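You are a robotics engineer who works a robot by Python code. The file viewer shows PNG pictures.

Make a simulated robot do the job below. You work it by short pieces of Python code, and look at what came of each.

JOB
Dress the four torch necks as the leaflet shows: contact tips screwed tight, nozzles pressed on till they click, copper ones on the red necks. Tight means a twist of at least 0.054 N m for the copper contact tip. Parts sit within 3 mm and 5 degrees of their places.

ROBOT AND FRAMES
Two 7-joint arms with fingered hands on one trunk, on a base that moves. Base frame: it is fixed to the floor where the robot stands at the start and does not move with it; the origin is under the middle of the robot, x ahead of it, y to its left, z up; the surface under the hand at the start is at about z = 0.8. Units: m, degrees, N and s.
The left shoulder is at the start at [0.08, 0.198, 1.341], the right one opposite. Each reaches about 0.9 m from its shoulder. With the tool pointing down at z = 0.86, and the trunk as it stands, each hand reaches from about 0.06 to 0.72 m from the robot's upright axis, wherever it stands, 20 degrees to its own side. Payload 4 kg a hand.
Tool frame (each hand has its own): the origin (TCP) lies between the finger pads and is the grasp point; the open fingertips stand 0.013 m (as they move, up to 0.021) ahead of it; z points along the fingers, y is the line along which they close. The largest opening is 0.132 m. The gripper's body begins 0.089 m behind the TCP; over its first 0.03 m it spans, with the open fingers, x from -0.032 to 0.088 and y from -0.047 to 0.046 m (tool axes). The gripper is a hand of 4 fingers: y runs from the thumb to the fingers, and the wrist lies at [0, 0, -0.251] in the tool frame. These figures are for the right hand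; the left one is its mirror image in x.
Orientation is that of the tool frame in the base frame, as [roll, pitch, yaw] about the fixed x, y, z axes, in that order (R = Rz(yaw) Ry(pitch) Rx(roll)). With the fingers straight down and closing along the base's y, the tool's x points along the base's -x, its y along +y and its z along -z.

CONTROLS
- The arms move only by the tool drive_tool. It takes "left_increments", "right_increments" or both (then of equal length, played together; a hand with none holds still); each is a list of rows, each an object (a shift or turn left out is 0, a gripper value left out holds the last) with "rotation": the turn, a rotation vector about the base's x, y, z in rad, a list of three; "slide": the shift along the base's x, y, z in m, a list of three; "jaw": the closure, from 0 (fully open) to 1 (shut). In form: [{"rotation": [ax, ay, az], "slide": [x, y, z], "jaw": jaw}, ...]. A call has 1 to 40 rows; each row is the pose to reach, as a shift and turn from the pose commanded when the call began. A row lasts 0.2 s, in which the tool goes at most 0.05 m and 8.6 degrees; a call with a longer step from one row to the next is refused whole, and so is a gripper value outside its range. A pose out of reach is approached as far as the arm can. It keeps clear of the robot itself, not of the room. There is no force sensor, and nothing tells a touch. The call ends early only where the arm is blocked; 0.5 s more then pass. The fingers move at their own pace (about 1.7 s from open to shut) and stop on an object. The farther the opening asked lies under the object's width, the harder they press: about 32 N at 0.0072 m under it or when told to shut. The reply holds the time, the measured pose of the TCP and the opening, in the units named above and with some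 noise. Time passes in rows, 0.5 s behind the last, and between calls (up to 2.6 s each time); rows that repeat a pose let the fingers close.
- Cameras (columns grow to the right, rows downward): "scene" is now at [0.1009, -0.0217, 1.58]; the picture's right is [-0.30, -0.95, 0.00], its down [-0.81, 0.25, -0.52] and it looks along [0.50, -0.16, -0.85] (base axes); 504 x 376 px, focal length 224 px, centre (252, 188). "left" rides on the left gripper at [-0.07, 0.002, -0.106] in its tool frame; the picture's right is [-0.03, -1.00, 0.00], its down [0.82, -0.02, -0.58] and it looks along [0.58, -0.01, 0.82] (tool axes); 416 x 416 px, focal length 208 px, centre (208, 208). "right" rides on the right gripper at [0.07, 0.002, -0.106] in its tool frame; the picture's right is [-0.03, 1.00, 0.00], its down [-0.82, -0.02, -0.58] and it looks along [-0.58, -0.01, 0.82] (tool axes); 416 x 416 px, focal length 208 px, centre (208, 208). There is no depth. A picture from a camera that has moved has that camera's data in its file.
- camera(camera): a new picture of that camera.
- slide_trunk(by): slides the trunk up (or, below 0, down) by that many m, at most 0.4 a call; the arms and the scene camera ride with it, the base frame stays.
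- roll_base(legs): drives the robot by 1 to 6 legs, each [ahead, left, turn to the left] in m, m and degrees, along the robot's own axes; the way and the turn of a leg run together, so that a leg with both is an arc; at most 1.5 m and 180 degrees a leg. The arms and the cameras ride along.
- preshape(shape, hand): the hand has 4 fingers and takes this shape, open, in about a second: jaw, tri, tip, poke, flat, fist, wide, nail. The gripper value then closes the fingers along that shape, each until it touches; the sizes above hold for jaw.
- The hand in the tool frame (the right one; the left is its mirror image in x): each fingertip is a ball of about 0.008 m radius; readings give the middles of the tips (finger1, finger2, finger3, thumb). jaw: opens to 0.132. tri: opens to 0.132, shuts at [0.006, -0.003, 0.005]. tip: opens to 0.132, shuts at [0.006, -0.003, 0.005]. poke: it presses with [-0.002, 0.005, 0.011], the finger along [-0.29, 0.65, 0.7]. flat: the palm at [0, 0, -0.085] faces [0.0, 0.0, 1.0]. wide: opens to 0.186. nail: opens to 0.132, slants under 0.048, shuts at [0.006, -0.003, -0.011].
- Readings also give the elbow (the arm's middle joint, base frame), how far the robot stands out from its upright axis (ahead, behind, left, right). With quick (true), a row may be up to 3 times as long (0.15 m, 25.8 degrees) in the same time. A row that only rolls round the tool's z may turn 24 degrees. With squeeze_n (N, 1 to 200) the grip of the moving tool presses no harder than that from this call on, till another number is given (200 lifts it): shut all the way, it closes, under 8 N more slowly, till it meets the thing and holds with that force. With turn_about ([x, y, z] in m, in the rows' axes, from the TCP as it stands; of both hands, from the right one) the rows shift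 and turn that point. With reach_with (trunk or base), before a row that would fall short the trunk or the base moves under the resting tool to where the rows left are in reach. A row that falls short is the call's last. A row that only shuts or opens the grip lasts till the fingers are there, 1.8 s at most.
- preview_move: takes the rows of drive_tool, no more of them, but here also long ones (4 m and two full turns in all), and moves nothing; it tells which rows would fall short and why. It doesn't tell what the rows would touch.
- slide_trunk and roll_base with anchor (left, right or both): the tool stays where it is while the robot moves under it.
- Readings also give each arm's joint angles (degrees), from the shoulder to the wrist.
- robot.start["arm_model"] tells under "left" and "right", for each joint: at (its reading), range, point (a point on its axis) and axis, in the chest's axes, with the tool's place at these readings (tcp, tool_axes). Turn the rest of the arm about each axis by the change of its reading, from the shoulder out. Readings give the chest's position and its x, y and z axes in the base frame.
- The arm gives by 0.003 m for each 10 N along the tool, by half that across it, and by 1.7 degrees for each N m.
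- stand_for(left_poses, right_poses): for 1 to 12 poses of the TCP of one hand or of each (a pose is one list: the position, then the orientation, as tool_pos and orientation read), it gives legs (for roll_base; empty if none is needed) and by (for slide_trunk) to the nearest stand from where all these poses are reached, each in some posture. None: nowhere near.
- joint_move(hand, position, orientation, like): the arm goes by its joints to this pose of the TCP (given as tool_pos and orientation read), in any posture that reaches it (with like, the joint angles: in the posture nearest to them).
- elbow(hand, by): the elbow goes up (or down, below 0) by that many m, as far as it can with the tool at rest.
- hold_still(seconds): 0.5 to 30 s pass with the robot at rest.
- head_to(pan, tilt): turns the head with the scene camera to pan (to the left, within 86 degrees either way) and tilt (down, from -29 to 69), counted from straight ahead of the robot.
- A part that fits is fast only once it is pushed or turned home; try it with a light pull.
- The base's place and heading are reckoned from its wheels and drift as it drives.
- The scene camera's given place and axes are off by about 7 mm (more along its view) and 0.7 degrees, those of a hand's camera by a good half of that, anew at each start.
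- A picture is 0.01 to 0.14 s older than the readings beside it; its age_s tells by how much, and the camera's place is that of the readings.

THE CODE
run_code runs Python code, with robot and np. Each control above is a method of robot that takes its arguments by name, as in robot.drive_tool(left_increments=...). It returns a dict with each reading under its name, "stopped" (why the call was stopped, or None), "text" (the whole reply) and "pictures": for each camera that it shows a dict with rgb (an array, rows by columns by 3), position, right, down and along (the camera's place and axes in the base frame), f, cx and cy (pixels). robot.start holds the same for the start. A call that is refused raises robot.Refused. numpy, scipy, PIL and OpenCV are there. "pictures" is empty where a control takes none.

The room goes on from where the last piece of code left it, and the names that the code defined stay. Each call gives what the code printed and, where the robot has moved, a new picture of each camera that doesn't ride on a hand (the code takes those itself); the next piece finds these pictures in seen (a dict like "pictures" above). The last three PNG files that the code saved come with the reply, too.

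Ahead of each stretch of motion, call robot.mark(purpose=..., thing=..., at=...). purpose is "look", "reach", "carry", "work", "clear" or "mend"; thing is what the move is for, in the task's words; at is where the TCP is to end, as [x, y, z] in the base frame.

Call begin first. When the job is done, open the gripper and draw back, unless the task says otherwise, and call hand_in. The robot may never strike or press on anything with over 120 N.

Request:
begin()

```text
The code runs in /workdir/runs/start0.
t: 0.0
left_tool_pos: [0.3528, 0.1622, 0.9879]
left_orientation: [-179.9, 0.0, 180.0]
left_grip_width: 0.1322
left_shape: jaw
left_fingertips: [[-0.0182, 0.0744, 0.0056], [0.0189, 0.0737, 0.0049], [0.0175, -0.0741, 0.0051], [-0.0178, -0.0738, 0.0047]]
left_joint angles: [-7.2, -59.4, 95.1, 79.8, 113.8, 155.2, -149.0]
left_elbow: [0.0634, 0.1988, 1.1365]
right_tool_pos: [0.3689, -0.1218, 0.9869]
right_orientation: [179.9, 0.0, -179.9]
right_grip_width: 0.1318
right_shape: jaw
right_fingertips: [[0.0178, 0.0736, 0.0051], [-0.0188, 0.0732, 0.0046], [-0.0178, -0.0738, 0.0049], [0.018, -0.0736, 0.005]]
right_joint angles: [-14.7, -48.6, 89.9, 76.8, 105.8, 163.9, 30.6]
right_elbow: [0.0921, -0.1947, 1.1275]
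trunk travel left (down, up): [-0.75, 0.09]
robot x, y, heading: [0.0022, -0.0031, -0.0]
stands out: [0.447, 0.275, 0.275, 0.296]
chest position: [0.0008, 0.0002, 1.3403]
chest axes: [[1.0, 0.0, -0.0008], [0.0, 1.0, -0.0001], [0.0008, 0.0001, 1.0]]
head pan, tilt: [-17.4, 58.3]
at 0 s; pictures: scene
```

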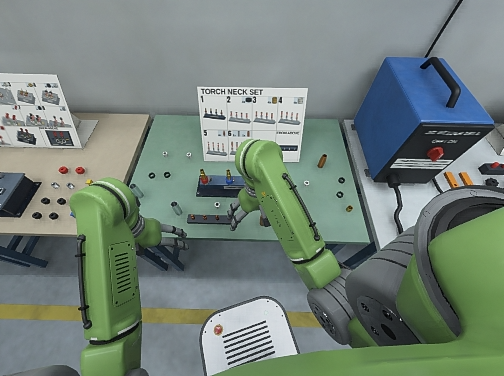

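```python
from PIL import Image
import json
print(robot.start.keys())
print(robot.start['text'])
print(json.dumps(robot.start['arm_model'],default=lambda o:np.array(o).tolist()))
def save(p,name,s=3,box=None):
    im=Image.fromarray(p['rgb'] if isinstance(p,dict) else p)
    if box: im=im.crop(box)
    im=im.resize((int(im.width*s),int(im.height*s)),Image.LANCZOS)
    im.save(name)
def cam(c):
    r=robot.camera(camera=c)
    return r['pictures'][c]
S0=cam('scene');L0=cam('left');R0=cam('right')
for p in (S0,L0,R0): print({k:v for k,v in p.items() if k!='rgb'})
save(S0,'s.png',5,(120,70,380,260));save(L0,'l.png',2.5);save(R0,'r.png',2.5)
```

```text
dict_keys(['stopped', 'text', 't', 'left_tool_pos', 'left_orientation', 'left_grip_width', 'left_shape', 'left_fingertips', 'left_joint angles', 'left_elbow', 'right_tool_pos', 'right_orientation', 'right_grip_width', 'right_shape', 'right_fingertips', 'right_joint angles', 'right_elbow', 'trunk travel left (down, up)', 'robot x, y, heading', 'stands out', 'chest position', 'chest axes', 'head pan, tilt', 'pictures', 'arm_model'])
t: 0.0
left_tool_pos: [0.3528, 0.1622, 0.9879]
left_orientation: [-179.9, 0.0, 180.0]
left_grip_width: 0.1322
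left_shape: jaw
left_fingertips: [[-0.0182, 0.0744, 0.0056], [0.0189, 0.0737, 0.0049], [0.0175, -0.0741, 0.0051], [-0.0178, -0.0738, 0.0047]]
left_joint angles: [-7.2, -59.4, 95.1, 79.8, 113.8, 155.2, -149.0]
left_elbow: [0.0634, 0.1988, 1.1365]
right_tool_pos: [0.3689, -0.1218, 0.9869]
right_orientation: [179.9, 0.0, -179.9]
right_grip_width: 0.1318
right_shape: jaw
right_fingertips: [[0.0178, 0.0736, 0.0051], [-0.0188, 0.0732, 0.0046], [-0.0178, -0.0738, 0.0049], [0.018, -0.0736, 0.005]]
right_joint angles: [-14.7, -48.6, 89.9, 76.8, 105.8, 163.9, 30.6]
right_elbow: [0.0921, -0.1947, 1.1275]
trunk travel left (down, up): [-0.75, 0.09]
robot x, y, heading: [0.0022, -0.0031, -0.0]
stands out: [0.447, 0.275, 0.275, 0.296]
chest position: [0.0008, 0.0002, 1.3403]
chest axes: [[1.0, 0.0, -0.0008], [0.0, 1.0, -0.0001], [0.0008, 0.0001, 1.0]]
head pan, tilt: [-17.4, 58.3]
{"left": {"at": [-7.19, -59.37, 95.11, 79.77, 113.78, 155.15, -149.02], "range": [[-107.0, 107.0], [-66.0, 124.0], [-26.0, 95.0], [2.0, 147.0], [-164.0, 164.0], [-164.0, 164.0], [-172.0, 172.0]], "point": [[0.0788, 0.1975, 0.1003], [0.0789, 0.1975, 0.0002], [-0.0644, 0.2156, -0.0855], [0.062, 0.1996, -0.2006], [0.1648, 0.1866, -0.191], [0.3505, 0.1632, -0.1015], [0.3506, 0.1632, -0.1715]], "axis": [[-0.0008, -0.0001, 1.0], [-0.1252, -0.9921, -0.0002], [-0.1252, -0.9921, -0.0002], [-0.1252, -0.9921, -0.0002], [-0.895, 0.1131, -0.4314], [-0.7431, 0.4457, 0.4991], [-0.0013, 0.0002, 1.0]], "slides": [false, false, false, false, false, false, false], "tcp": [0.3509, 0.1631, -0.3528], "tool_axes": [[-1.0, -0.0002, -0.0013], [-0.0002, 1.0, -0.0002], [0.0013, -0.0002, -1.0]]}, "right": {"at": [-14.73, -48.63, 89.88, 76.82, 105.83, 163.87, 30.56], "range": [[-107.0, 107.0], [-66.0, 124.0], [-26.0, 95.0], [2.0, 147.0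], [-164.0, 164.0], [-164.0, 164.0], [-172.0, 172.0]], "point": [[0.0788, -0.1976, 0.1002], [0.0789, -0.1976, 0.0002], [-0.0429, -0.2296, -0.1109], [0.0904, -0.1946, -0.2133], [0.1902, -0.1684, -0.1991], [0.3671, -0.1218, -0.1013], [0.3672, -0.1218, -0.1713]], "axis": [[0.0008, 0.0001, -1.0], [0.2542, -0.9671, 0.0002], [0.2542, -0.9671, 0.0002], [0.2542, -0.9671, 0.0002], [0.853, 0.2243, 0.4712], [0.7463, 0.4403, -0.4992], [0.0012, 0.0003, -1.0]], "slides": [false, false, false, false, false, false, false], "tcp": [0.3674, -0.1218, -0.3527], "tool_axes": [[-1.0, 0.0002, -0.0012], [0.0002, 1.0, 0.0002], [0.0012, 0.0003, -1.0]]}}
{'position': array([ 0.1009, -0.0217,  1.58  ]), 'right': array([-2.988e-01, -9.543e-01,  3.000e-04]), 'down': array([-0.8123,  0.2542, -0.5249]), 'along': array([ 0.5009, -0.1571, -0.8511]), 'f': 223.7, 'cx': 252.0, 'cy': 188.0, 'age_s': 0.042}
{'position': array([0.4224, 0.1651, 1.0937]), 'right': array([ 2.600e-02, -9.997e-01, -1.000e-04]), 'down': array([-0.8151, -0.0212,  0.5789]), 'along': array([-0.5787, -0.015 , -0.8154]), 'f': 208.3, 'cx': 208.0, 'cy': 208.0, 'age_s': 0.023}
{'position': array([ 0.3002, -0.1204,  1.094 ]), 'right': array([0.0243, 0.9997, 0.0015]), 'down': array([ 0.8153, -0.0207,  0.5786]), 'along': array([ 0.5784, -0.0128, -0.8156]), 'f': 208.3, 'cx': 208.0, 'cy': 208.0, 'age_s': 0.051}
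at 0 s; pictures: s.png, l.png, r.png
```

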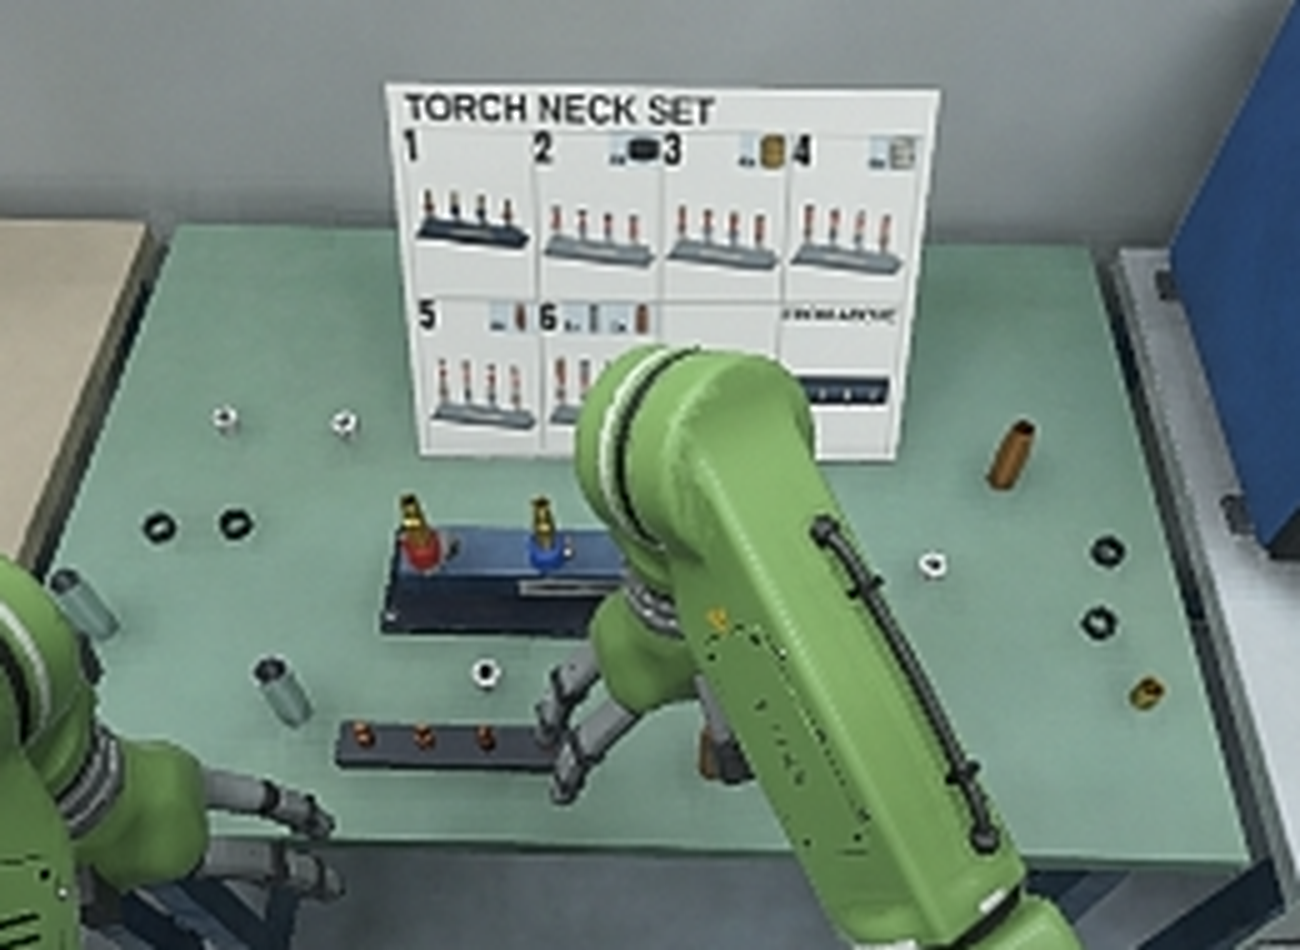

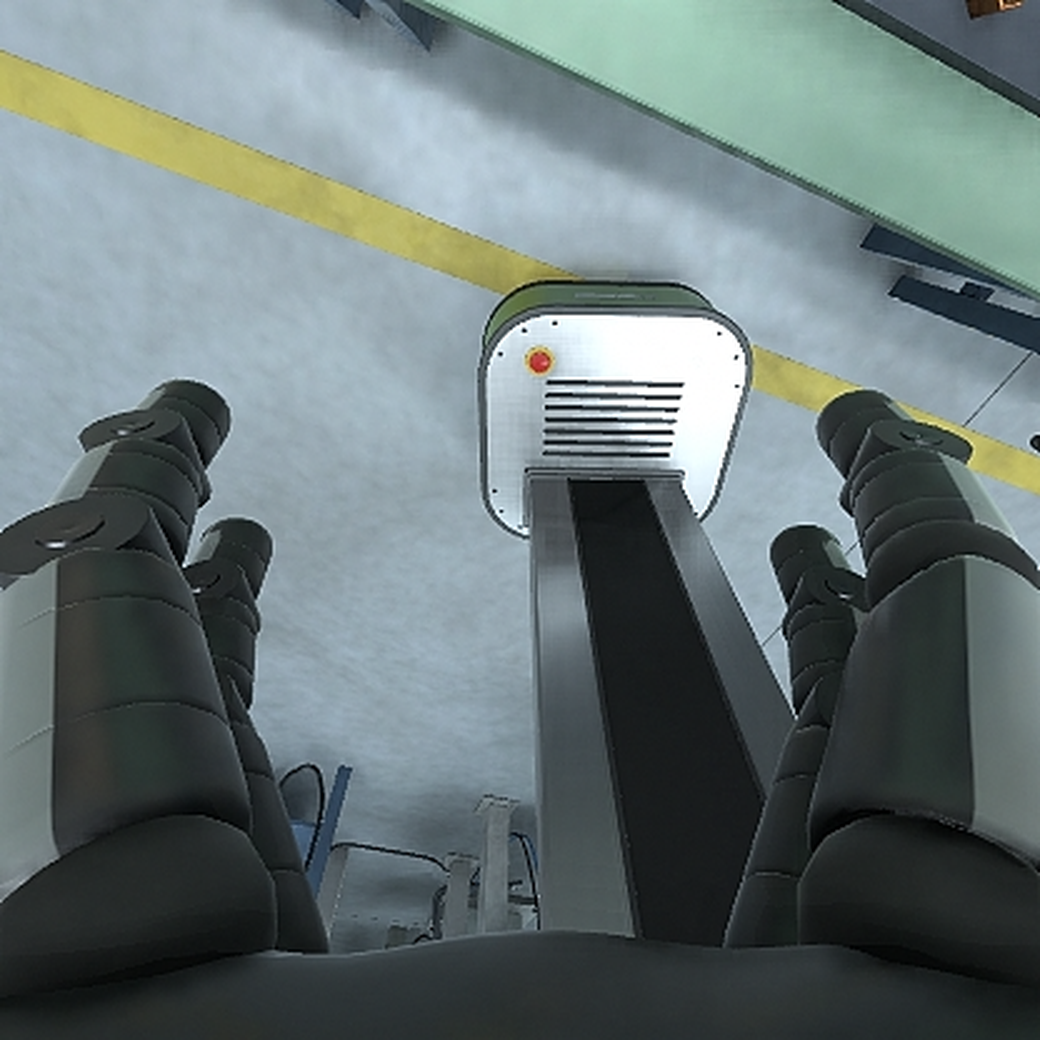

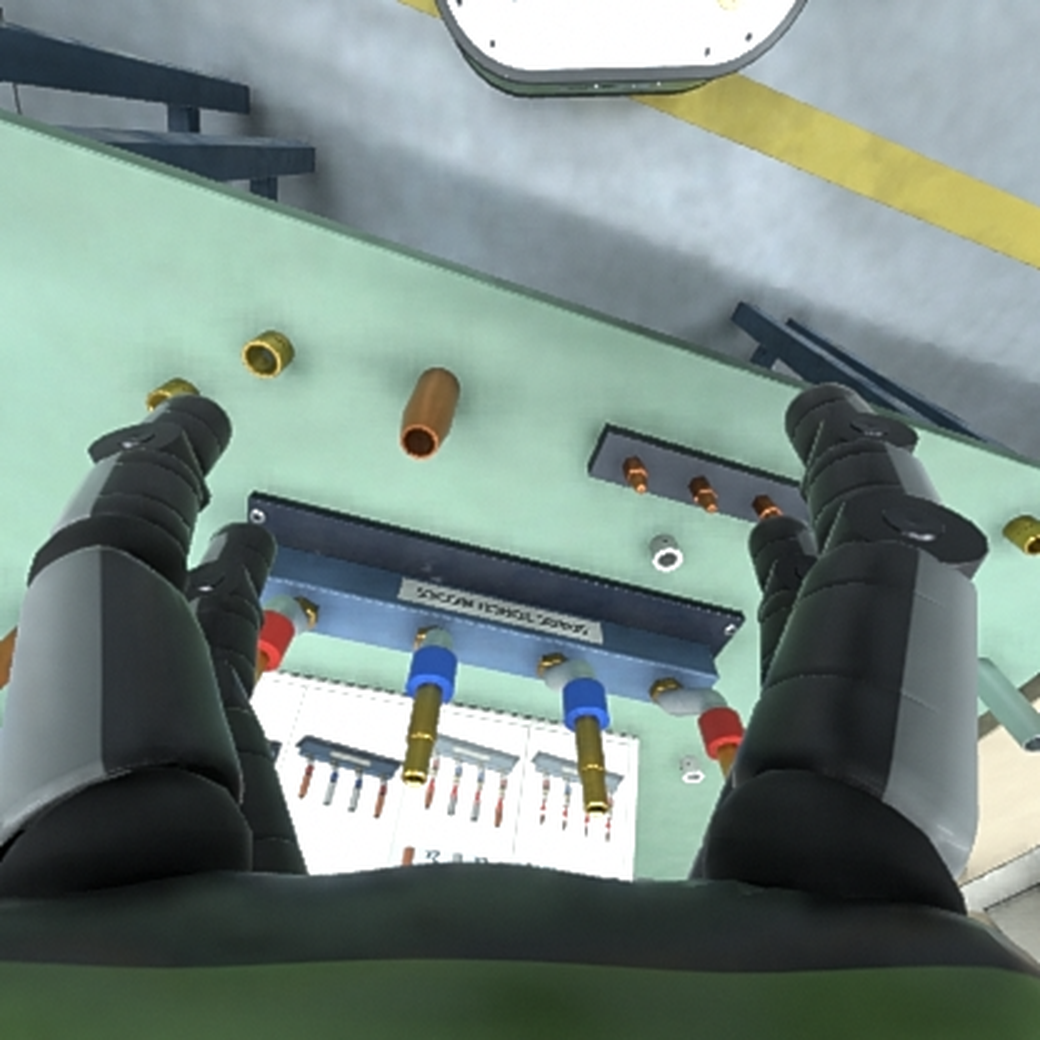

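```python
import cv2
from scipy.spatial.transform import Rotation as Rot
np.set_printoptions(precision=4,suppress=True,linewidth=160)
def camavg(c,n=6):
    ps=[cam(c) for _ in range(n)]
    p=dict(ps[-1])
    p['rgb']=np.clip(np.mean([q['rgb'].astype(float) for q in ps],0)+0.5,0,255).astype(np.uint8)
    for k in ('position','right','down','along'):
        p[k]=np.mean([q[k] for q in ps],0)
    p['sd']=np.std([q['position'] for q in ps],0)
    return p
def ray(p,u,v):
    d=p['along']+p['right']*(u-p['cx'])/p['f']+p['down']*(v-p['cy'])/p['f']
    return d/np.linalg.norm(d)
def onz(p,u,v,z):
    d=ray(p,u,v);return p['position']+d*(z-p['position'][2])/d[2]
def proj(p,X):
    X=np.asarray(X,float)-p['position']
    a=X@p['along']
    return np.stack([p['cx']+p['f']*(X@p['right'])/a,p['cy']+p['f']*(X@p['down'])/a],-1)
def tri(obs):
    A=np.zeros((3,3));b=np.zeros(3)
    for p,u,v in obs:
        d=ray(p,u,v);M=np.eye(3)-np.outer(d,d);A+=M;b+=M@p['position']
    X=np.linalg.solve(A,b)
    return X,[np.round(proj(p,X)-[u,v],1) for p,u,v in obs]
S0=camavg('scene',10);R0=camavg('right',10);L0=camavg('left',4)
print(S0['sd'],R0['sd'])
def sp(x,y): return (120+x/5,70+y/5)
def rp(x,y): return (x/2.5,y/2.5)
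for n,(x,y) in dict(tl=(178,226),tr=(1088,245),br=(1248,860),bl=(300,838),w1=(225,420),w2=(344,425),k1=(160,528),k2=(235,525),w3=(486,675),w4=(932,566),k3=(1108,552),k4=(1099,624),b1=(1145,697),cn=(1002,480),sn1=(105,630),sn2=(296,715),card1=(420,457),card2=(895,460),fx=(382,632),tb=(337,768)).items():
    print(n,onz(S0,*sp(x,y),0.8))
print('w3',tri([(S0,*sp(486,672)),(R0,*rp(667,556))]))
print('neck2 tip',tri([(S0,*sp(541,500)),(R0,*rp(596,808))]))
print('fix screw',tri([(S0,*sp(391,617)),(R0,*rp(731,628))]))
print('tip',tri([(S0,*sp(486,735)),(R0,*rp(711,508))]))
save(S0,'s.png',10,(190,80,320,170))
save(R0,'r.png',5,(80,180,320,360))
save(S0,'s2.png',2.5)
```

```text
[0. 0. 0.] [0. 0. 0.]
tl [1.1258 0.1748 0.8   ]
tr [ 0.8221 -0.7016  0.8   ]
br [ 0.2188 -0.4983  0.8   ]
bl [0.437  0.1447 0.8   ]
w1 [0.8497 0.1557 0.8   ]
w2 [0.8117 0.0539 0.8   ]
k1 [0.7456 0.2206 0.8   ]
k2 [0.7297 0.1596 0.8   ]
w3 [ 0.526  -0.0124  0.8   ]
w4 [ 0.5148 -0.3882  0.8   ]
k3 [ 0.4836 -0.5347  0.8   ]
k4 [ 0.4238 -0.4931  0.8   ]
b1 [ 0.355  -0.4948  0.8   ]
cn [ 0.5785 -0.4841  0.8   ]
sn1 [0.6569 0.2701 0.8   ]
sn2 [0.5358 0.1342 0.8   ]
card1 [ 0.7552 -0.0045  0.8   ]
card2 [ 0.6267 -0.4039  0.8   ]
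fx [0.5887 0.0586 0.8   ]
tb [0.483  0.1109 0.8   ]
w3 (array([ 0.5326, -0.0171,  0.8046]), [array([ 0.7, -1.7]), array([ 2.4, -3.2])])
neck2 tip (array([ 0.5546, -0.0847,  0.9697]), [array([ 1.4, -1. ]), array([ 4.6, -2. ])])
fix screw (array([0.6034, 0.0433, 0.8074]), [array([ 0.9, -1.9]), array([ 2.9, -3.3])])
tip (array([ 0.4703, -0.0057,  0.8315]), [array([ 0.5, -2.5]), array([ 2.9, -5.7])])
at 0 s; pictures: s.png, r.png, s2.png
```

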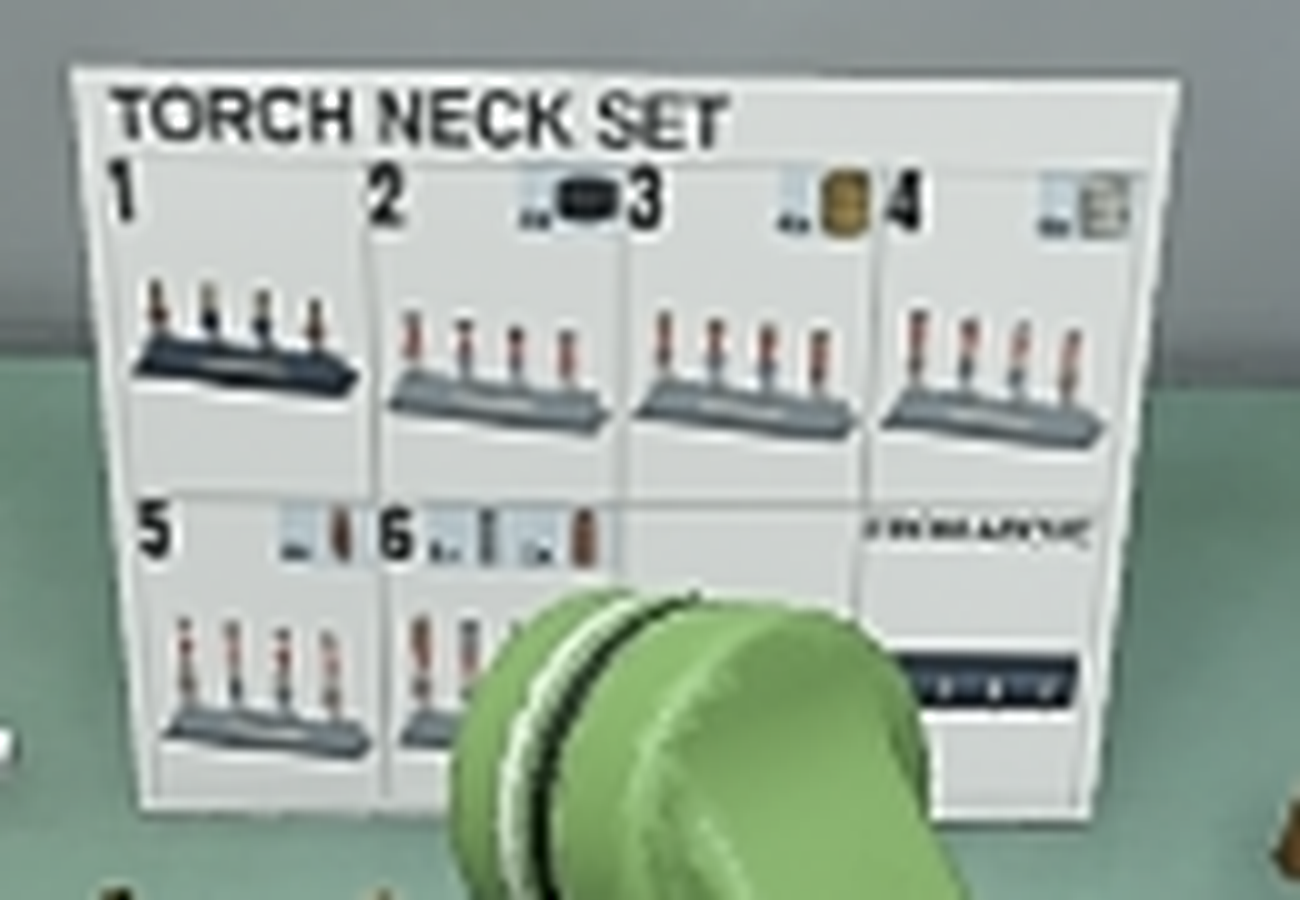

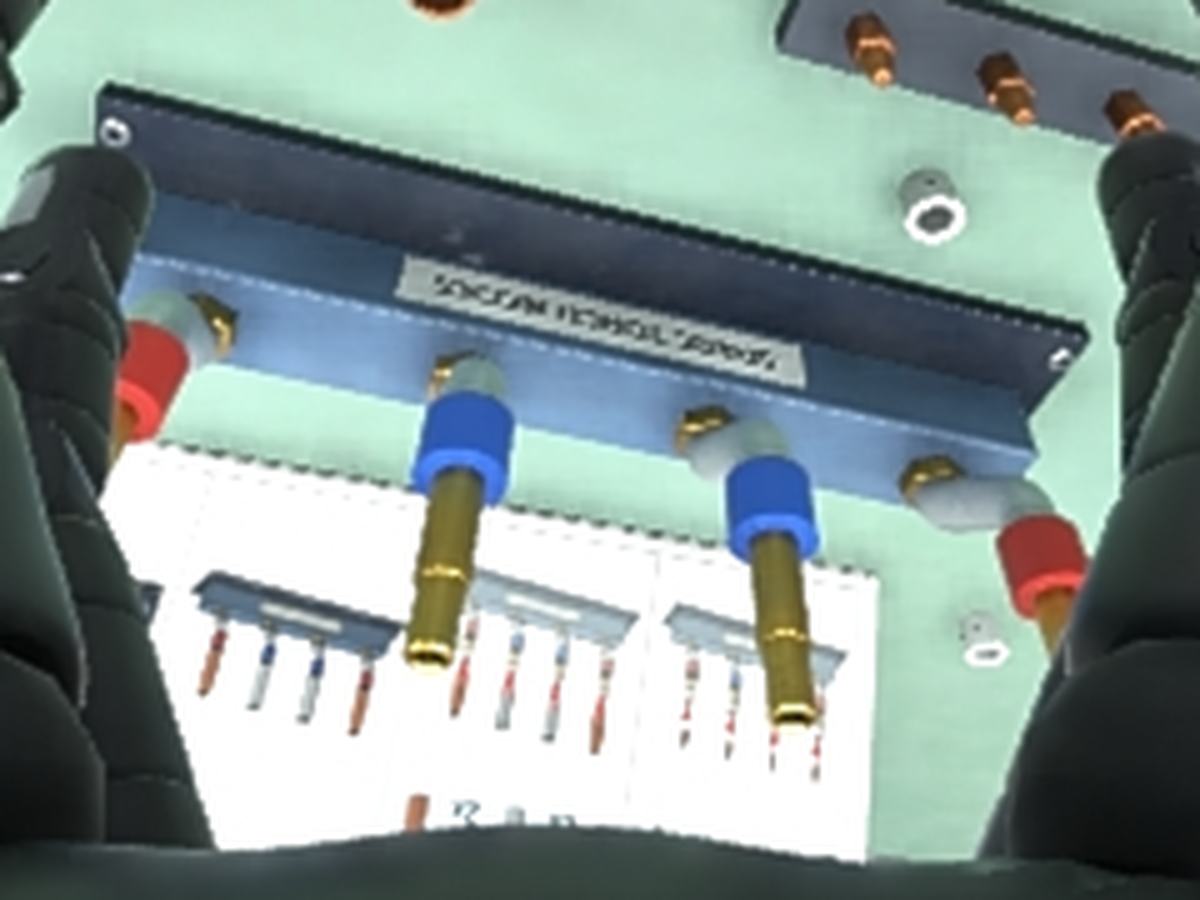

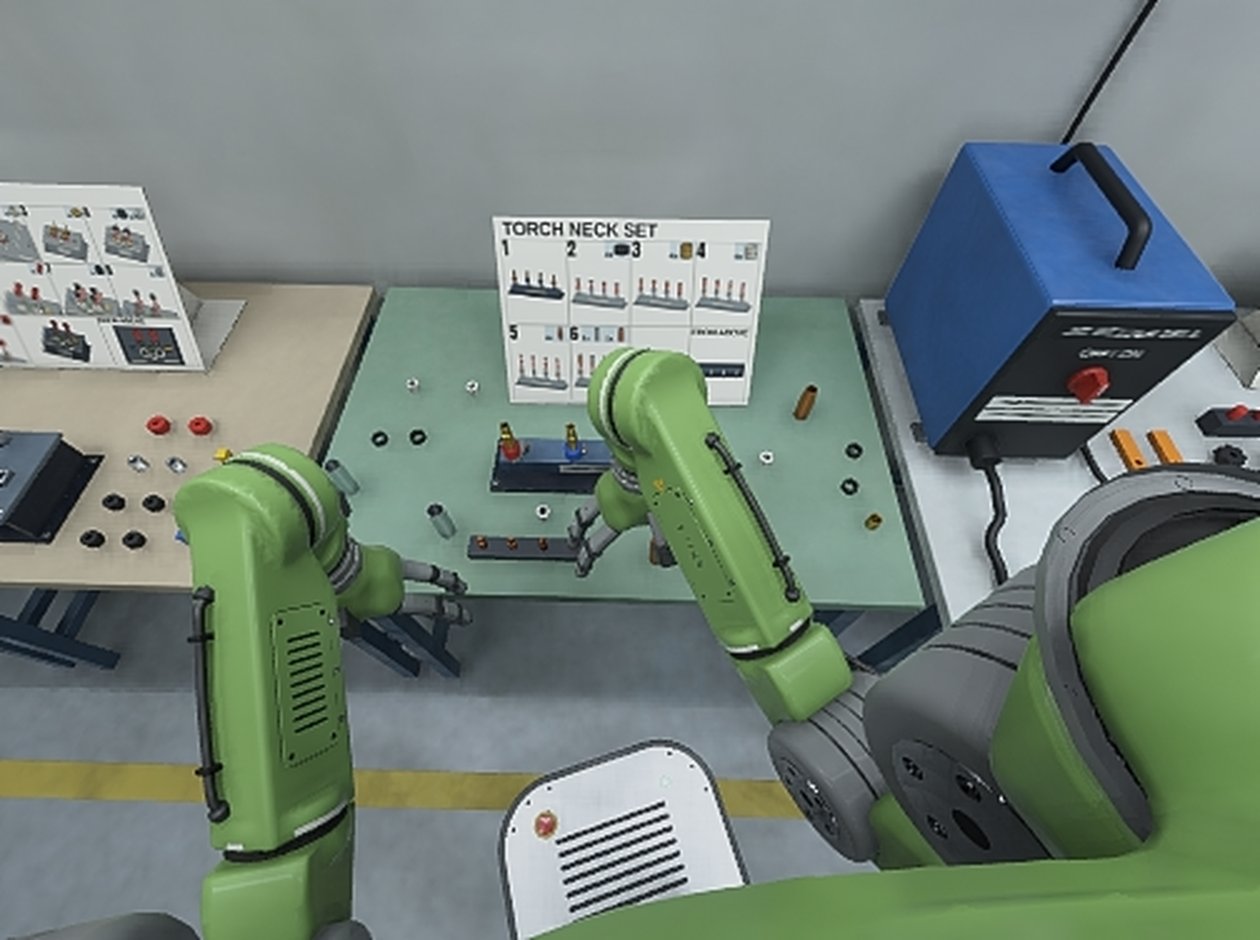

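```python
from scipy.optimize import least_squares
AM=robot.start['arm_model']
def fk(h,q,pts=False):
    m=AM[h];R=np.eye(3);t=np.zeros(3);P=[]
    for i in range(7):
        p=np.array(m['point'][i]);a=np.array(m['axis'][i]);a=a/np.linalg.norm(a)
        P.append(R@p+t)
        Ri=Rot.from_rotvec(a*np.radians(q[i]-m['at'][i])).as_matrix()
        t=t+R@(p-Ri@p);R=R@Ri
    T=R@np.array(m['tcp'])+t;RT=R@np.array(m['tool_axes']).T
    return (T,RT,np.array(P)) if pts else (T,RT)
def Rdown(yaw): return Rot.from_euler('xyz',[180,0,yaw],degrees=True).as_matrix()
def ik(h,pos,R,q0):
    rg=np.array(AM[h]['range'])
    def f(q):
        T,RT=fk(h,q)
        return np.r_[(T-pos)*1000,Rot.from_matrix(RT@R.T).as_rotvec()*300,(q-q0)*0.002]
    s=least_squares(f,np.clip(q0,rg[:,0]+1.1,rg[:,1]-1.1),bounds=(rg[:,0]+1,rg[:,1]-1))
    return s.x,np.linalg.norm(s.fun[:6])
th=np.radians(-18.8);A=np.array([np.cos(th),np.sin(th),0]);B=np.array([-np.sin(th),np.cos(th),0])
def ab(X): return np.array([X@A,X@B,X[2]])
for n,(x,y) in dict(f1=(310,160),f2=(248,98),f3=(740,310),f4=(790,322),base1=(520,95),base2=(700,90)).items(): print(n,ab(onz(R0,*rp(x,y),0.03)))
for n,(x,y) in dict(b2=(270,350),b3=(175,398),b4=(1022,528),cn2=(437,385),e1=(0,110),e2=(780,380)).items(): print(n,ab(onz(R0,*rp(x,y),0.8)))
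for n,(x,y) in dict(lf1=(473,675),lf2=(415,672),rf=(860,670)).items(): print(n,ab(onz(S0,x/2.5,y/2.5,0.03)))
parts=dict(k1=(.635,.448),w1=(.755,.42),w2=(.751,.311),sn1=(.535,.467),sn2=(.464,.299),w3=(.502,.157),k3=(.63,-.351),b1=(.495,-.355),cn=(.703,-.273),tipL=(.445,.25),tipR=(.445,.11))
necks=dict(n1=(.552,.18),n2=(.552,.098),n3=(.552,.02),n4=(.552,-.06))
for ba,dz in ((0.10,-0.05),(0.13,-0.05),(0.13,-0.12)):
    print('base',ba,dz)
    for n,(a,b) in list(parts.items())+list(necks.items()):
        for h in ('left','right'):
            if n[0]!='n' and n[:3]!='tip' and (b>0.05)!=(h=='left'): continue
            z=1.04 if n[0]=='n' else 0.805
            q0=np.array(AM[h]['at']);
            if h=='left': q0[6]=30
            q,e=ik(h,np.array([a-ba,b-0.07,z-1.34-dz]),Rdown(0 if h=='left' else 180),q0)
            P=fk(h,q,True)[2]
            print(n,h,q.round(0),round(e,1),'elbow',(P[3]+[0,0,1.34+dz]).round(2))
```

```text
f1 [ 0.4403 -0.3485  0.03  ]
f2 [ 0.3868 -0.4487  0.03  ]
f3 [0.436  0.4693 0.03  ]
f4 [0.4264 0.5756 0.03  ]
base1 [ 0.2539 -0.0372  0.03  ]
base2 [0.1629 0.2324 0.03  ]
b2 [ 0.452  -0.1235  0.8   ]
b3 [ 0.4982 -0.1762  0.8   ]
b4 [0.4235 0.3836 0.8   ]
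cn2 [ 0.444  -0.0297  0.8   ]
e1 [ 0.3778 -0.2413  0.8   ]
e2 [0.3815 0.1601 0.8   ]
lf1 [0.4084 0.4362 0.03  ]
lf2 [0.4122 0.5919 0.03  ]
rf [ 0.4467 -0.5939  0.03  ]
base 0.1 -0.05
k1 left [ 22.   8.  47.  41. 140. 119.  28.] 0.0 elbow [0.25 0.26 1.06]
w1 left [ 15.  55.   4.  23. 150.  98.  45.] 0.0 elbow [0.37 0.27 1.14]
w2 left [  4.  40.  19.  28. 147. 106.  52.] 0.0 elbow [0.35 0.22 1.11]
sn1 left [ 29. -16.  63.  52. 137. 124.  18.] 0.0 elbow [0.17 0.25 1.04]
sn2 left [  6. -46.  71.  76. 136. 125.  40.] 0.0 elbow [0.06 0.2  1.04]
w3 left [-19. -31.  65.  69. 134. 128.  63.] 0.0 elbow [0.11 0.19 1.03]
k3 right [ 26.  13.  41.  42. 140. 119.  24.] 0.0 elbow [ 0.25 -0.28  1.06]
b1 right [ 36. -20.  62.  59. 135. 126.   9.] 0.0 elbow [ 0.15 -0.25  1.03]
cn right [ 16.  27.  30.  35. 143. 113.  37.] 0.0 elbow [ 0.31 -0.26  1.08]
tipL left [ -4. -50.  69.  82. 136. 125.  50.] 0.0 elbow [0.04 0.2  1.04]
tipL right [-55.   3.  43.  55. 135. 126. 100.] 0.0 elbow [ 0.17 -0.07  1.03]
tipR left [-31. -38.  65.  76. 134. 129.  74.] 0.0 elbow [0.08 0.2  1.02]
tipR right [-42. -23.  55.  73. 131. 133.  83.] 0.0 elbow [ 0.12 -0.16  1.01]
n1 left [-13. -22.  94.  51. 107. 163.  30.] 51.5 elbow [0.18 0.17 1.12]
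n1 right [-40.  12.  85.  21. 107. 163.  56.] 0.0 elbow [ 0.23 -0.07  1.18]
n2 left [-24. -10.  94.  37. 107. 163.  41.] 37.1 elbow [0.21 0.14 1.14]
n2 right [-31.  -1.  94.  26. 107. 163.  48.] 18.7 elbow [ 0.22 -0.11  1.17]
n3 left [-34.   1.  94.  23. 107. 163.  50.] 9.2 elbow [0.22 0.1  1.17]
n3 right [-22. -14.  94.  42. 107. 163.  38.] 42.5 elbow [ 0.2  -0.15  1.13]
n4 left [-41.  16.  80.  22. 107. 163.  58.] 0.0 elbow [0.24 0.06 1.18]
n4 right [-10. -24.  94.  53. 107. 163.  27.] 53.4 elbow [ 0.18 -0.18  1.11]
base 0.13 -0.05
k1 left [ 23.  -0.  53.  45. 138. 121.  25.] 0.0 elbow [0.22 0.26 1.05]
w1 left [ 16.  37.  23.  29. 146. 107.  40.] 0.0 elbow [0.33 0.27 1.1 ]
w2 left [  5.  27.  31.  34. 143. 112.  49.] 0.0 elbow [0.32 0.22 1.08]
sn1 left [ 31. -23.  67.  56. 137. 124.  15.] 0.0 elbow [0.14 0.24 1.04]
sn2 left [  7. -53.  71.  82. 137. 124.  40.] 0.0 elbow [0.03 0.19 1.04]
w3 left [-21. -38.  66.  74. 134. 128.  65.] 0.0 elbow [0.09 0.19 1.03]
k3 right [ 28.   5.  47.  46. 138. 122.  20.] 0.0 elbow [ 0.23 -0.28  1.05]
b1 right [ 38. -26.  65.  63. 135. 127.   7.] 0.0 elbow [ 0.13 -0.23  1.03]
cn right [ 16.  17.  38.  40. 141. 117.  34.] 0.0 elbow [ 0.28 -0.26  1.06]
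tipL left [ -4. -56.  68.  88. 137. 124.  51.] 0.0 elbow [0.01 0.2  1.04]
tipL right [-58.  -1.  45.  58. 134. 128. 102.] 0.0 elbow [ 0.15 -0.08  1.03]
tipR left [-34. -44.  65.  81. 134. 129.  78.] 0.0 elbow [0.06 0.21 1.03]
tipR right [-45. -28.  55.  78. 131. 134.  86.] 0.0 elbow [ 0.1  -0.18  1.01]
n1 left [-14. -35.  94.  66. 107. 163.  31.] 61.5 elbow [0.14 0.18 1.1 ]
n1 right [-42.   4.  93.  20. 107. 163.  59.] 0.0 elbow [ 0.21 -0.08  1.18]
n2 left [-26. -22.  94.  52. 107. 163.  43.] 51.7 elbow [0.17 0.15 1.12]
n2 right [-33. -10.  94.  37. 107. 163.  50.] 36.8 elbow [ 0.2  -0.12  1.14]
n3 left [-36.  -5.  94.  31. 107. 163.  52.] 28.2 elbow [0.2  0.11 1.15]
n3 right [-23. -26.  94.  56. 107. 163.  40.] 55.6 elbow [ 0.17 -0.16  1.11]
n4 left [-44.   9.  88.  21. 107. 163.  60.] 0.0 elbow [0.21 0.07 1.18]
n4 right [-11. -37.  94.  68. 107. 163.  28.] 62.7 elbow [ 0.14 -0.19  1.1 ]
base 0.13 -0.12
k1 left [ 23.  -2.  63.  45. 129. 136.  16.] 0.0 elbow [0.23 0.26 1.  ]
w1 left [ 16.  33.  33.  32. 138. 122.  32.] 0.0 elbow [0.33 0.27 1.05]
w2 left [  5.  25.  40.  37. 135. 127.  40.] 0.0 elbow [0.32 0.22 1.03]
sn1 left [ 31. -26.  79.  55. 127. 138.   6.] 0.0 elbow [0.15 0.24 1.  ]
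sn2 left [  7. -58.  81.  86. 126. 140.  29.] 0.0 elbow [0.04 0.19 0.99]
w3 left [-21. -41.  76.  77. 121. 146.  52.] 0.0 elbow [0.09 0.19 0.98]
k3 right [ 28.   4.  57.  47. 128. 137.  11.] 0.0 elbow [ 0.23 -0.28  1.  ]
b1 right [ 38. -29.  77.  62. 125. 141.  -4.] 0.0 elbow [ 0.13 -0.24  0.99]
cn right [ 16.  16.  47.  43. 131. 133.  25.] 0.0 elbow [ 0.28 -0.26  1.01]
tipL left [ -4. -60.  77.  93. 125. 142.  39.] 0.0 elbow [0.02 0.2  0.99]
tipL right [-58.  -0.  49.  64. 119. 149.  87.] 0.0 elbow [ 0.16 -0.07  0.97]
tipR left [-34. -46.  73.  86. 119. 149.  63.] 0.0 elbow [0.07 0.2  0.97]
tipR right [-45. -27.  61.  83. 111. 159.  66.] 0.0 elbow [ 0.11 -0.16  0.95]
n1 left [-14. -34.  94.  72. 107. 163.  31.] 111.2 elbow [0.15 0.18 1.03]
n1 right [-42.  21.  94.   3. 107. 163.  59.] 26.7 elbow [ 0.23 -0.07  1.17]
n2 left [-26. -13.  94.  46. 107. 163.  43.] 100.0 elbow [0.2  0.14 1.07]
n2 right [-33.  20.  94.   3. 107. 163.  50.] 73.3 elbow [ 0.24 -0.09  1.16]
n3 left [-36.  20.  94.   3. 107. 163.  52.] 61.5 elbow [0.24 0.08 1.16]
n3 right [-23. -21.  94.  57. 107. 163.  40.] 104.7 elbow [ 0.18 -0.15  1.05]
n4 left [-44.  22.  94.   3. 107. 163.  60.] 14.6 elbow [0.22 0.06 1.17]
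n4 right [-11. -36.  94.  75. 107. 163.  28.] 112.3 elbow [ 0.14 -0.19  1.03]
at 0 s; pictures: none, as the robot has not moved
```

```python
rs=[robot.camera(camera='right') for _ in range(12)]
print(rs[0].keys())
print(rs[0]['text'])
for r in rs[:5]:
    p=r['pictures']['right'];print(r.get('t'),r.get('right_tool_pos'),r.get('right_orientation'),p['position'],p['along'],p['age_s'])
print(np.std([r['pictures']['right']['rgb'].astype(float) for r in rs],0).mean())
for n,(x,y,z) in dict(wfl=(935,455,.8),wbl=(885,320,.8),cardTL=(493,217,1.05)).items(): print(n,ab(onz(S0,x/2.5,y/2.5,z)))
for z in (1.05,1.1,1.15,1.2): print(z,ab(onz(S0,1053/2.5,305/2.5,z)),ab(onz(S0,967/2.5,143/2.5,z)))
import inspect
print([m for m in dir(robot) if not m.startswith('_')])
```

```text
dict_keys(['stopped', 'text', 'taken', 'pictures'])
taken
None None None [ 0.3002 -0.1204  1.094 ] [ 0.5784 -0.0128 -0.8156] 0.051
None None None [ 0.3002 -0.1204  1.094 ] [ 0.5784 -0.0128 -0.8156] 0.051
None None None [ 0.3002 -0.1204  1.094 ] [ 0.5784 -0.0128 -0.8156] 0.051
None None None [ 0.3002 -0.1204  1.094 ] [ 0.5784 -0.0128 -0.8156] 0.051
None None None [ 0.3002 -0.1204  1.094 ] [ 0.5784 -0.0128 -0.8156] 0.051
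6.482005396581017
wfl [ 0.6255 -0.4838  0.8   ]
wbl [ 0.9419 -0.4685  0.8   ]
cardTL [0.8829 0.2427 1.05  ]
1.05 [ 0.7075 -0.5494  1.05  ] [ 1.113  -0.5505  1.05  ]
1.1 [ 0.6504 -0.4964  1.1   ] [ 1.0177 -0.4974  1.1   ]
1.15 [ 0.5934 -0.4435  1.15  ] [ 0.9223 -0.4444  1.15  ]
1.2 [ 0.5363 -0.3905  1.2   ] [ 0.827  -0.3913  1.2   ]
['Refused', 'start']
at 0 s; pictures: none, as the robot has not moved
```

```python
robot.mark(purpose="reach",thing="insulating ring",at=[0.42,-0.49,0.81])
r=robot.preshape(shape='tri',hand='right')
print(r['text'])
R1=camavg('right',6)
save(R1,'r.png',2.5)
```

```text
t: 0.9
left_tool_pos: [0.3527, 0.1626, 0.9874]
left_orientation: [-179.9, -0.1, 180.0]
left_grip_width: 0.1322
left_shape: jaw
left_fingertips: [[-0.0182, 0.0744, 0.0056], [0.0189, 0.0737, 0.0049], [0.0175, -0.0741, 0.0051], [-0.0178, -0.0738, 0.0047]]
left_joint angles: [-7.1, -59.4, 95.1, 79.7, 113.8, 155.1, -149.1]
left_elbow: [0.0634, 0.1988, 1.1365]
right_tool_pos: [0.3688, -0.1214, 0.9865]
right_orientation: [179.9, -0.1, -179.9]
right_grip_width: 0.1318
right_shape: tri
right_fingertips: [[0.0178, 0.0736, 0.0051], [-0.0188, 0.0732, 0.0046], [-0.0178, -0.0738, 0.0049], [0.018, -0.0736, 0.005]]
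right_joint angles: [-14.8, -48.6, 89.8, 76.8, 105.8, 163.9, 30.6]
right_elbow: [0.0904, -0.192, 1.1286]
trunk travel left (down, up): [-0.75, 0.09]
robot x, y, heading: [0.0022, -0.0031, -0.0]
stands out: [0.447, 0.275, 0.275, 0.296]
chest position: [0.0008, 0.0002, 1.3403]
chest axes: [[1.0, 0.0, -0.0008], [0.0, 1.0, -0.0001], [0.0008, 0.0001, 1.0]]
head pan, tilt: [-17.4, 58.3]
at 1 s; pictures: scene, r.png
```

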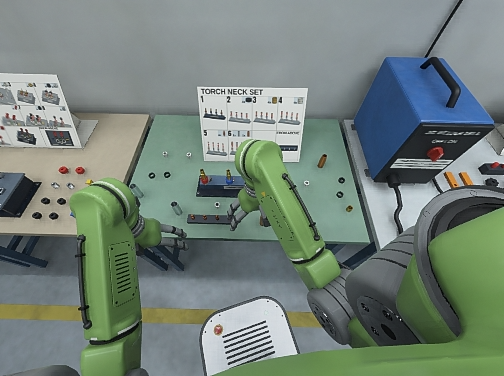

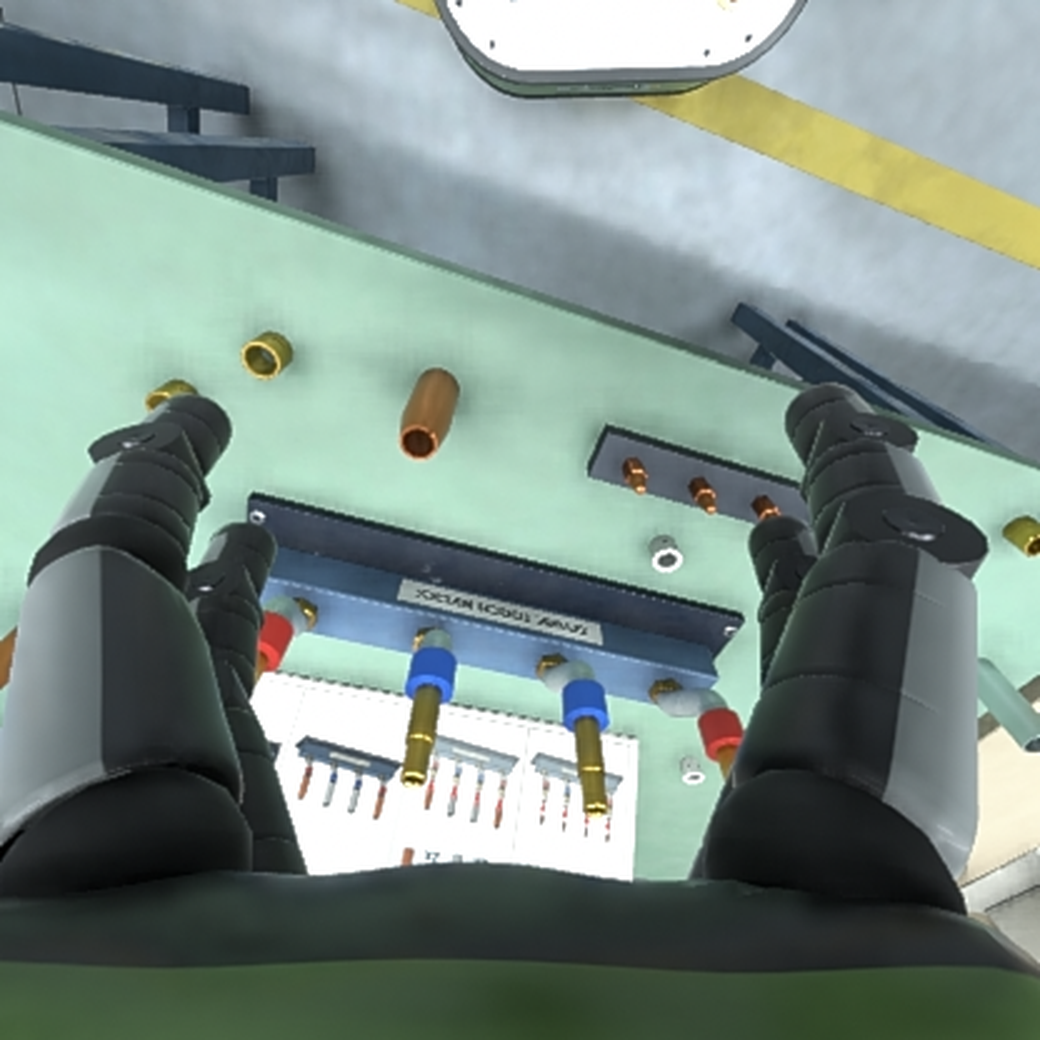

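```python
def eul(o): return Rot.from_euler('xyz',o,degrees=True).as_matrix()
cmd={h:[np.array(r[h+'_tool_pos']),eul(r[h+'_orientation'])] for h in ('left','right')}
cmd['left'][1]=Rdown(180);cmd['right'][1]=Rdown(180)
jawc={'left':0.0,'right':0.0}
last=r
LOG=[]
def rowsof(h,poses):
    p0,R0_=cmd[h];out=[]
    for p,R,j in poses:
        d={'slide':[float(x) for x in (np.array(p)-p0)],'rotation':[float(x) for x in Rot.from_matrix(R@R0_.T).as_rotvec()]}
        if j is not None: d['jaw']=float(j)
        out.append(d)
    return out
def show(r,hs=('left','right')):
    print('t',r['t'],'stopped',r['stopped'],'chest',r['chest position'])
    for h in hs:
        print(h,r[h+'_tool_pos'],r[h+'_orientation'],'w',r[h+'_grip_width'],'err',(np.array(r[h+'_tool_pos'])-cmd[h][0]).round(4),'q',r[h+'_joint angles'])
        print('   tips',r[h+'_fingertips'])
def drive(left=None,right=None,quiet=False,**kw):
    global last
    P={'left':left,'right':right};P={h:list(v) for h,v in P.items() if v}
    n=max(len(v) for v in P.values())
    for h in P:
        while len(P[h])<n: P[h].append((P[h][-1][0],P[h][-1][1],None))
    r=robot.drive_tool(**{h+'_increments':rowsof(h,v) for h,v in P.items()},**kw)
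    for h,v in P.items():
        cmd[h]=[np.array(v[-1][0],float),v[-1][1]]
        for x in v:
            if x[2] is not None: jawc[h]=x[2]
    last=r;LOG.append((r,{h:(cmd[h][0].copy(),cmd[h][1].copy()) for h in cmd}))
    if not quiet: show(r,list(P))
    extra=[l for l in r['text'].split('\n') if not any(l.startswith(k) for k in ('t:','left_','right_','trunk travel','robot x','stands out','chest','head pan'))]
    if extra: print('EXTRA',extra)
    return r
def ease(n):
    s=np.arange(1,n+1)/n
    return 0.5*s+0.5*(1-np.cos(np.pi*s))/2
def line(h,p,R=None,j=None,n=None,start=None,v=0.04,w=7.5,yawturn=None):
    p0,R0_=start if start else cmd[h]
    if R is None: R=R0_
    rv=Rot.from_matrix(R@R0_.T).as_rotvec() if yawturn is None else np.array([0,0,np.radians(yawturn)])
    if n is None: n=int(max(1,np.ceil(1.3*np.linalg.norm(np.array(p)-p0)/v),np.ceil(1.3*np.degrees(np.linalg.norm(rv))/w)))
    return [(p0+(np.array(p)-p0)*s,Rot.from_rotvec(rv*s).as_matrix()@R0_,j) for s in ease(n)]
Lp=line('left',[0.43,0.33,0.985],j=0.68,n=8)
Rp=line('right',[0.42,-0.38,0.985],j=0.68,n=8)
pv=robot.preview_move(left_increments=rowsof('left',Lp),right_increments=rowsof('right',Rp));print(pv['text'])
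robot.mark(purpose="reach",thing="insulating rings",at=[0.42,-0.38,0.985])
robot.preshape(shape='tip',hand='left')
r=drive(Lp,Rp)
S1=camavg('scene',8);R2=camavg('right',6);L2=camavg('left',6)
save(S1,'s.png',5,(120,70,380,260));save(L2,'l.png',2.5);save(R2,'r.png',2.5)
```

```text
left hand would fall short: row 4, 5, 6, 7, 8 (row 4: the arm would meet the robot's body; short by 0.016 m and 0.0 degrees; another posture of the arm reaches the last pose; with reach_with the robot looks for a place from which the rows are in reach)
right hand would fall short: row 4, 5, 6, 7, 8 (row 4: the arm would meet the robot's body; short by 0.019 m and 0.0 degrees; another posture of the arm reaches the last pose; with reach_with the robot looks for a place from which the rows are in reach)
left fingertips at the last pose, as now bent (base frame): [[0.447, 0.405, 0.98], [0.411, 0.405, 0.98], [0.411, 0.257, 0.98], [0.447, 0.257, 0.98]]
right fingertips at the last pose, as now bent (base frame): [[0.401, -0.306, 0.981], [0.437, -0.306, 0.981], [0.437, -0.454, 0.981], [0.401, -0.454, 0.981]]
t 3.2 stopped None chest [0.001, -0.0001, 1.3362]
left [0.3846, 0.2315, 0.9855] [-179.9, -0.1, 180.0] w 0.0595 err [-0.0454 -0.0985  0.0005] q [6.4, -49.7, 94.3, 71.5, 112.1, 157.1, -164.4]
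   tips [[-0.0179, 0.0334, 0.0059], [0.0171, 0.0329, 0.0064], [0.0179, -0.0326, 0.0063], [-0.0183, -0.0419, 0.006]]
right [0.3922, -0.2339, 0.9868] [179.8, -0.1, -179.9] w 0.0599 err [-0.0278  0.1461  0.0018] q [6.7, -46.9, 93.5, 70.0, 110.6, 158.8, 13.9]
   tips [[0.0171, 0.0322, 0.0062], [-0.018, 0.0329, 0.0055], [-0.0181, -0.0326, 0.0054], [0.0174, -0.0425, 0.0052]]
EXTRA ["left hand out of reach, approached as far as the arm can: row 4 (row 4: the arm would meet the robot's body; short by 0.017 m and 0.0 degrees)", "right hand out of reach, approached as far as the arm can: row 4 (row 4: the arm would meet the robot's body; short by 0.017 m and 0.0 degrees)", "left joints allow a turn about the tool's z of: [10.0, -340.0]", "right joints allow a turn about the tool's z of: [160.0, 0.0]"]
at 4 s; pictures: scene, s.png, l.png, r.png
```

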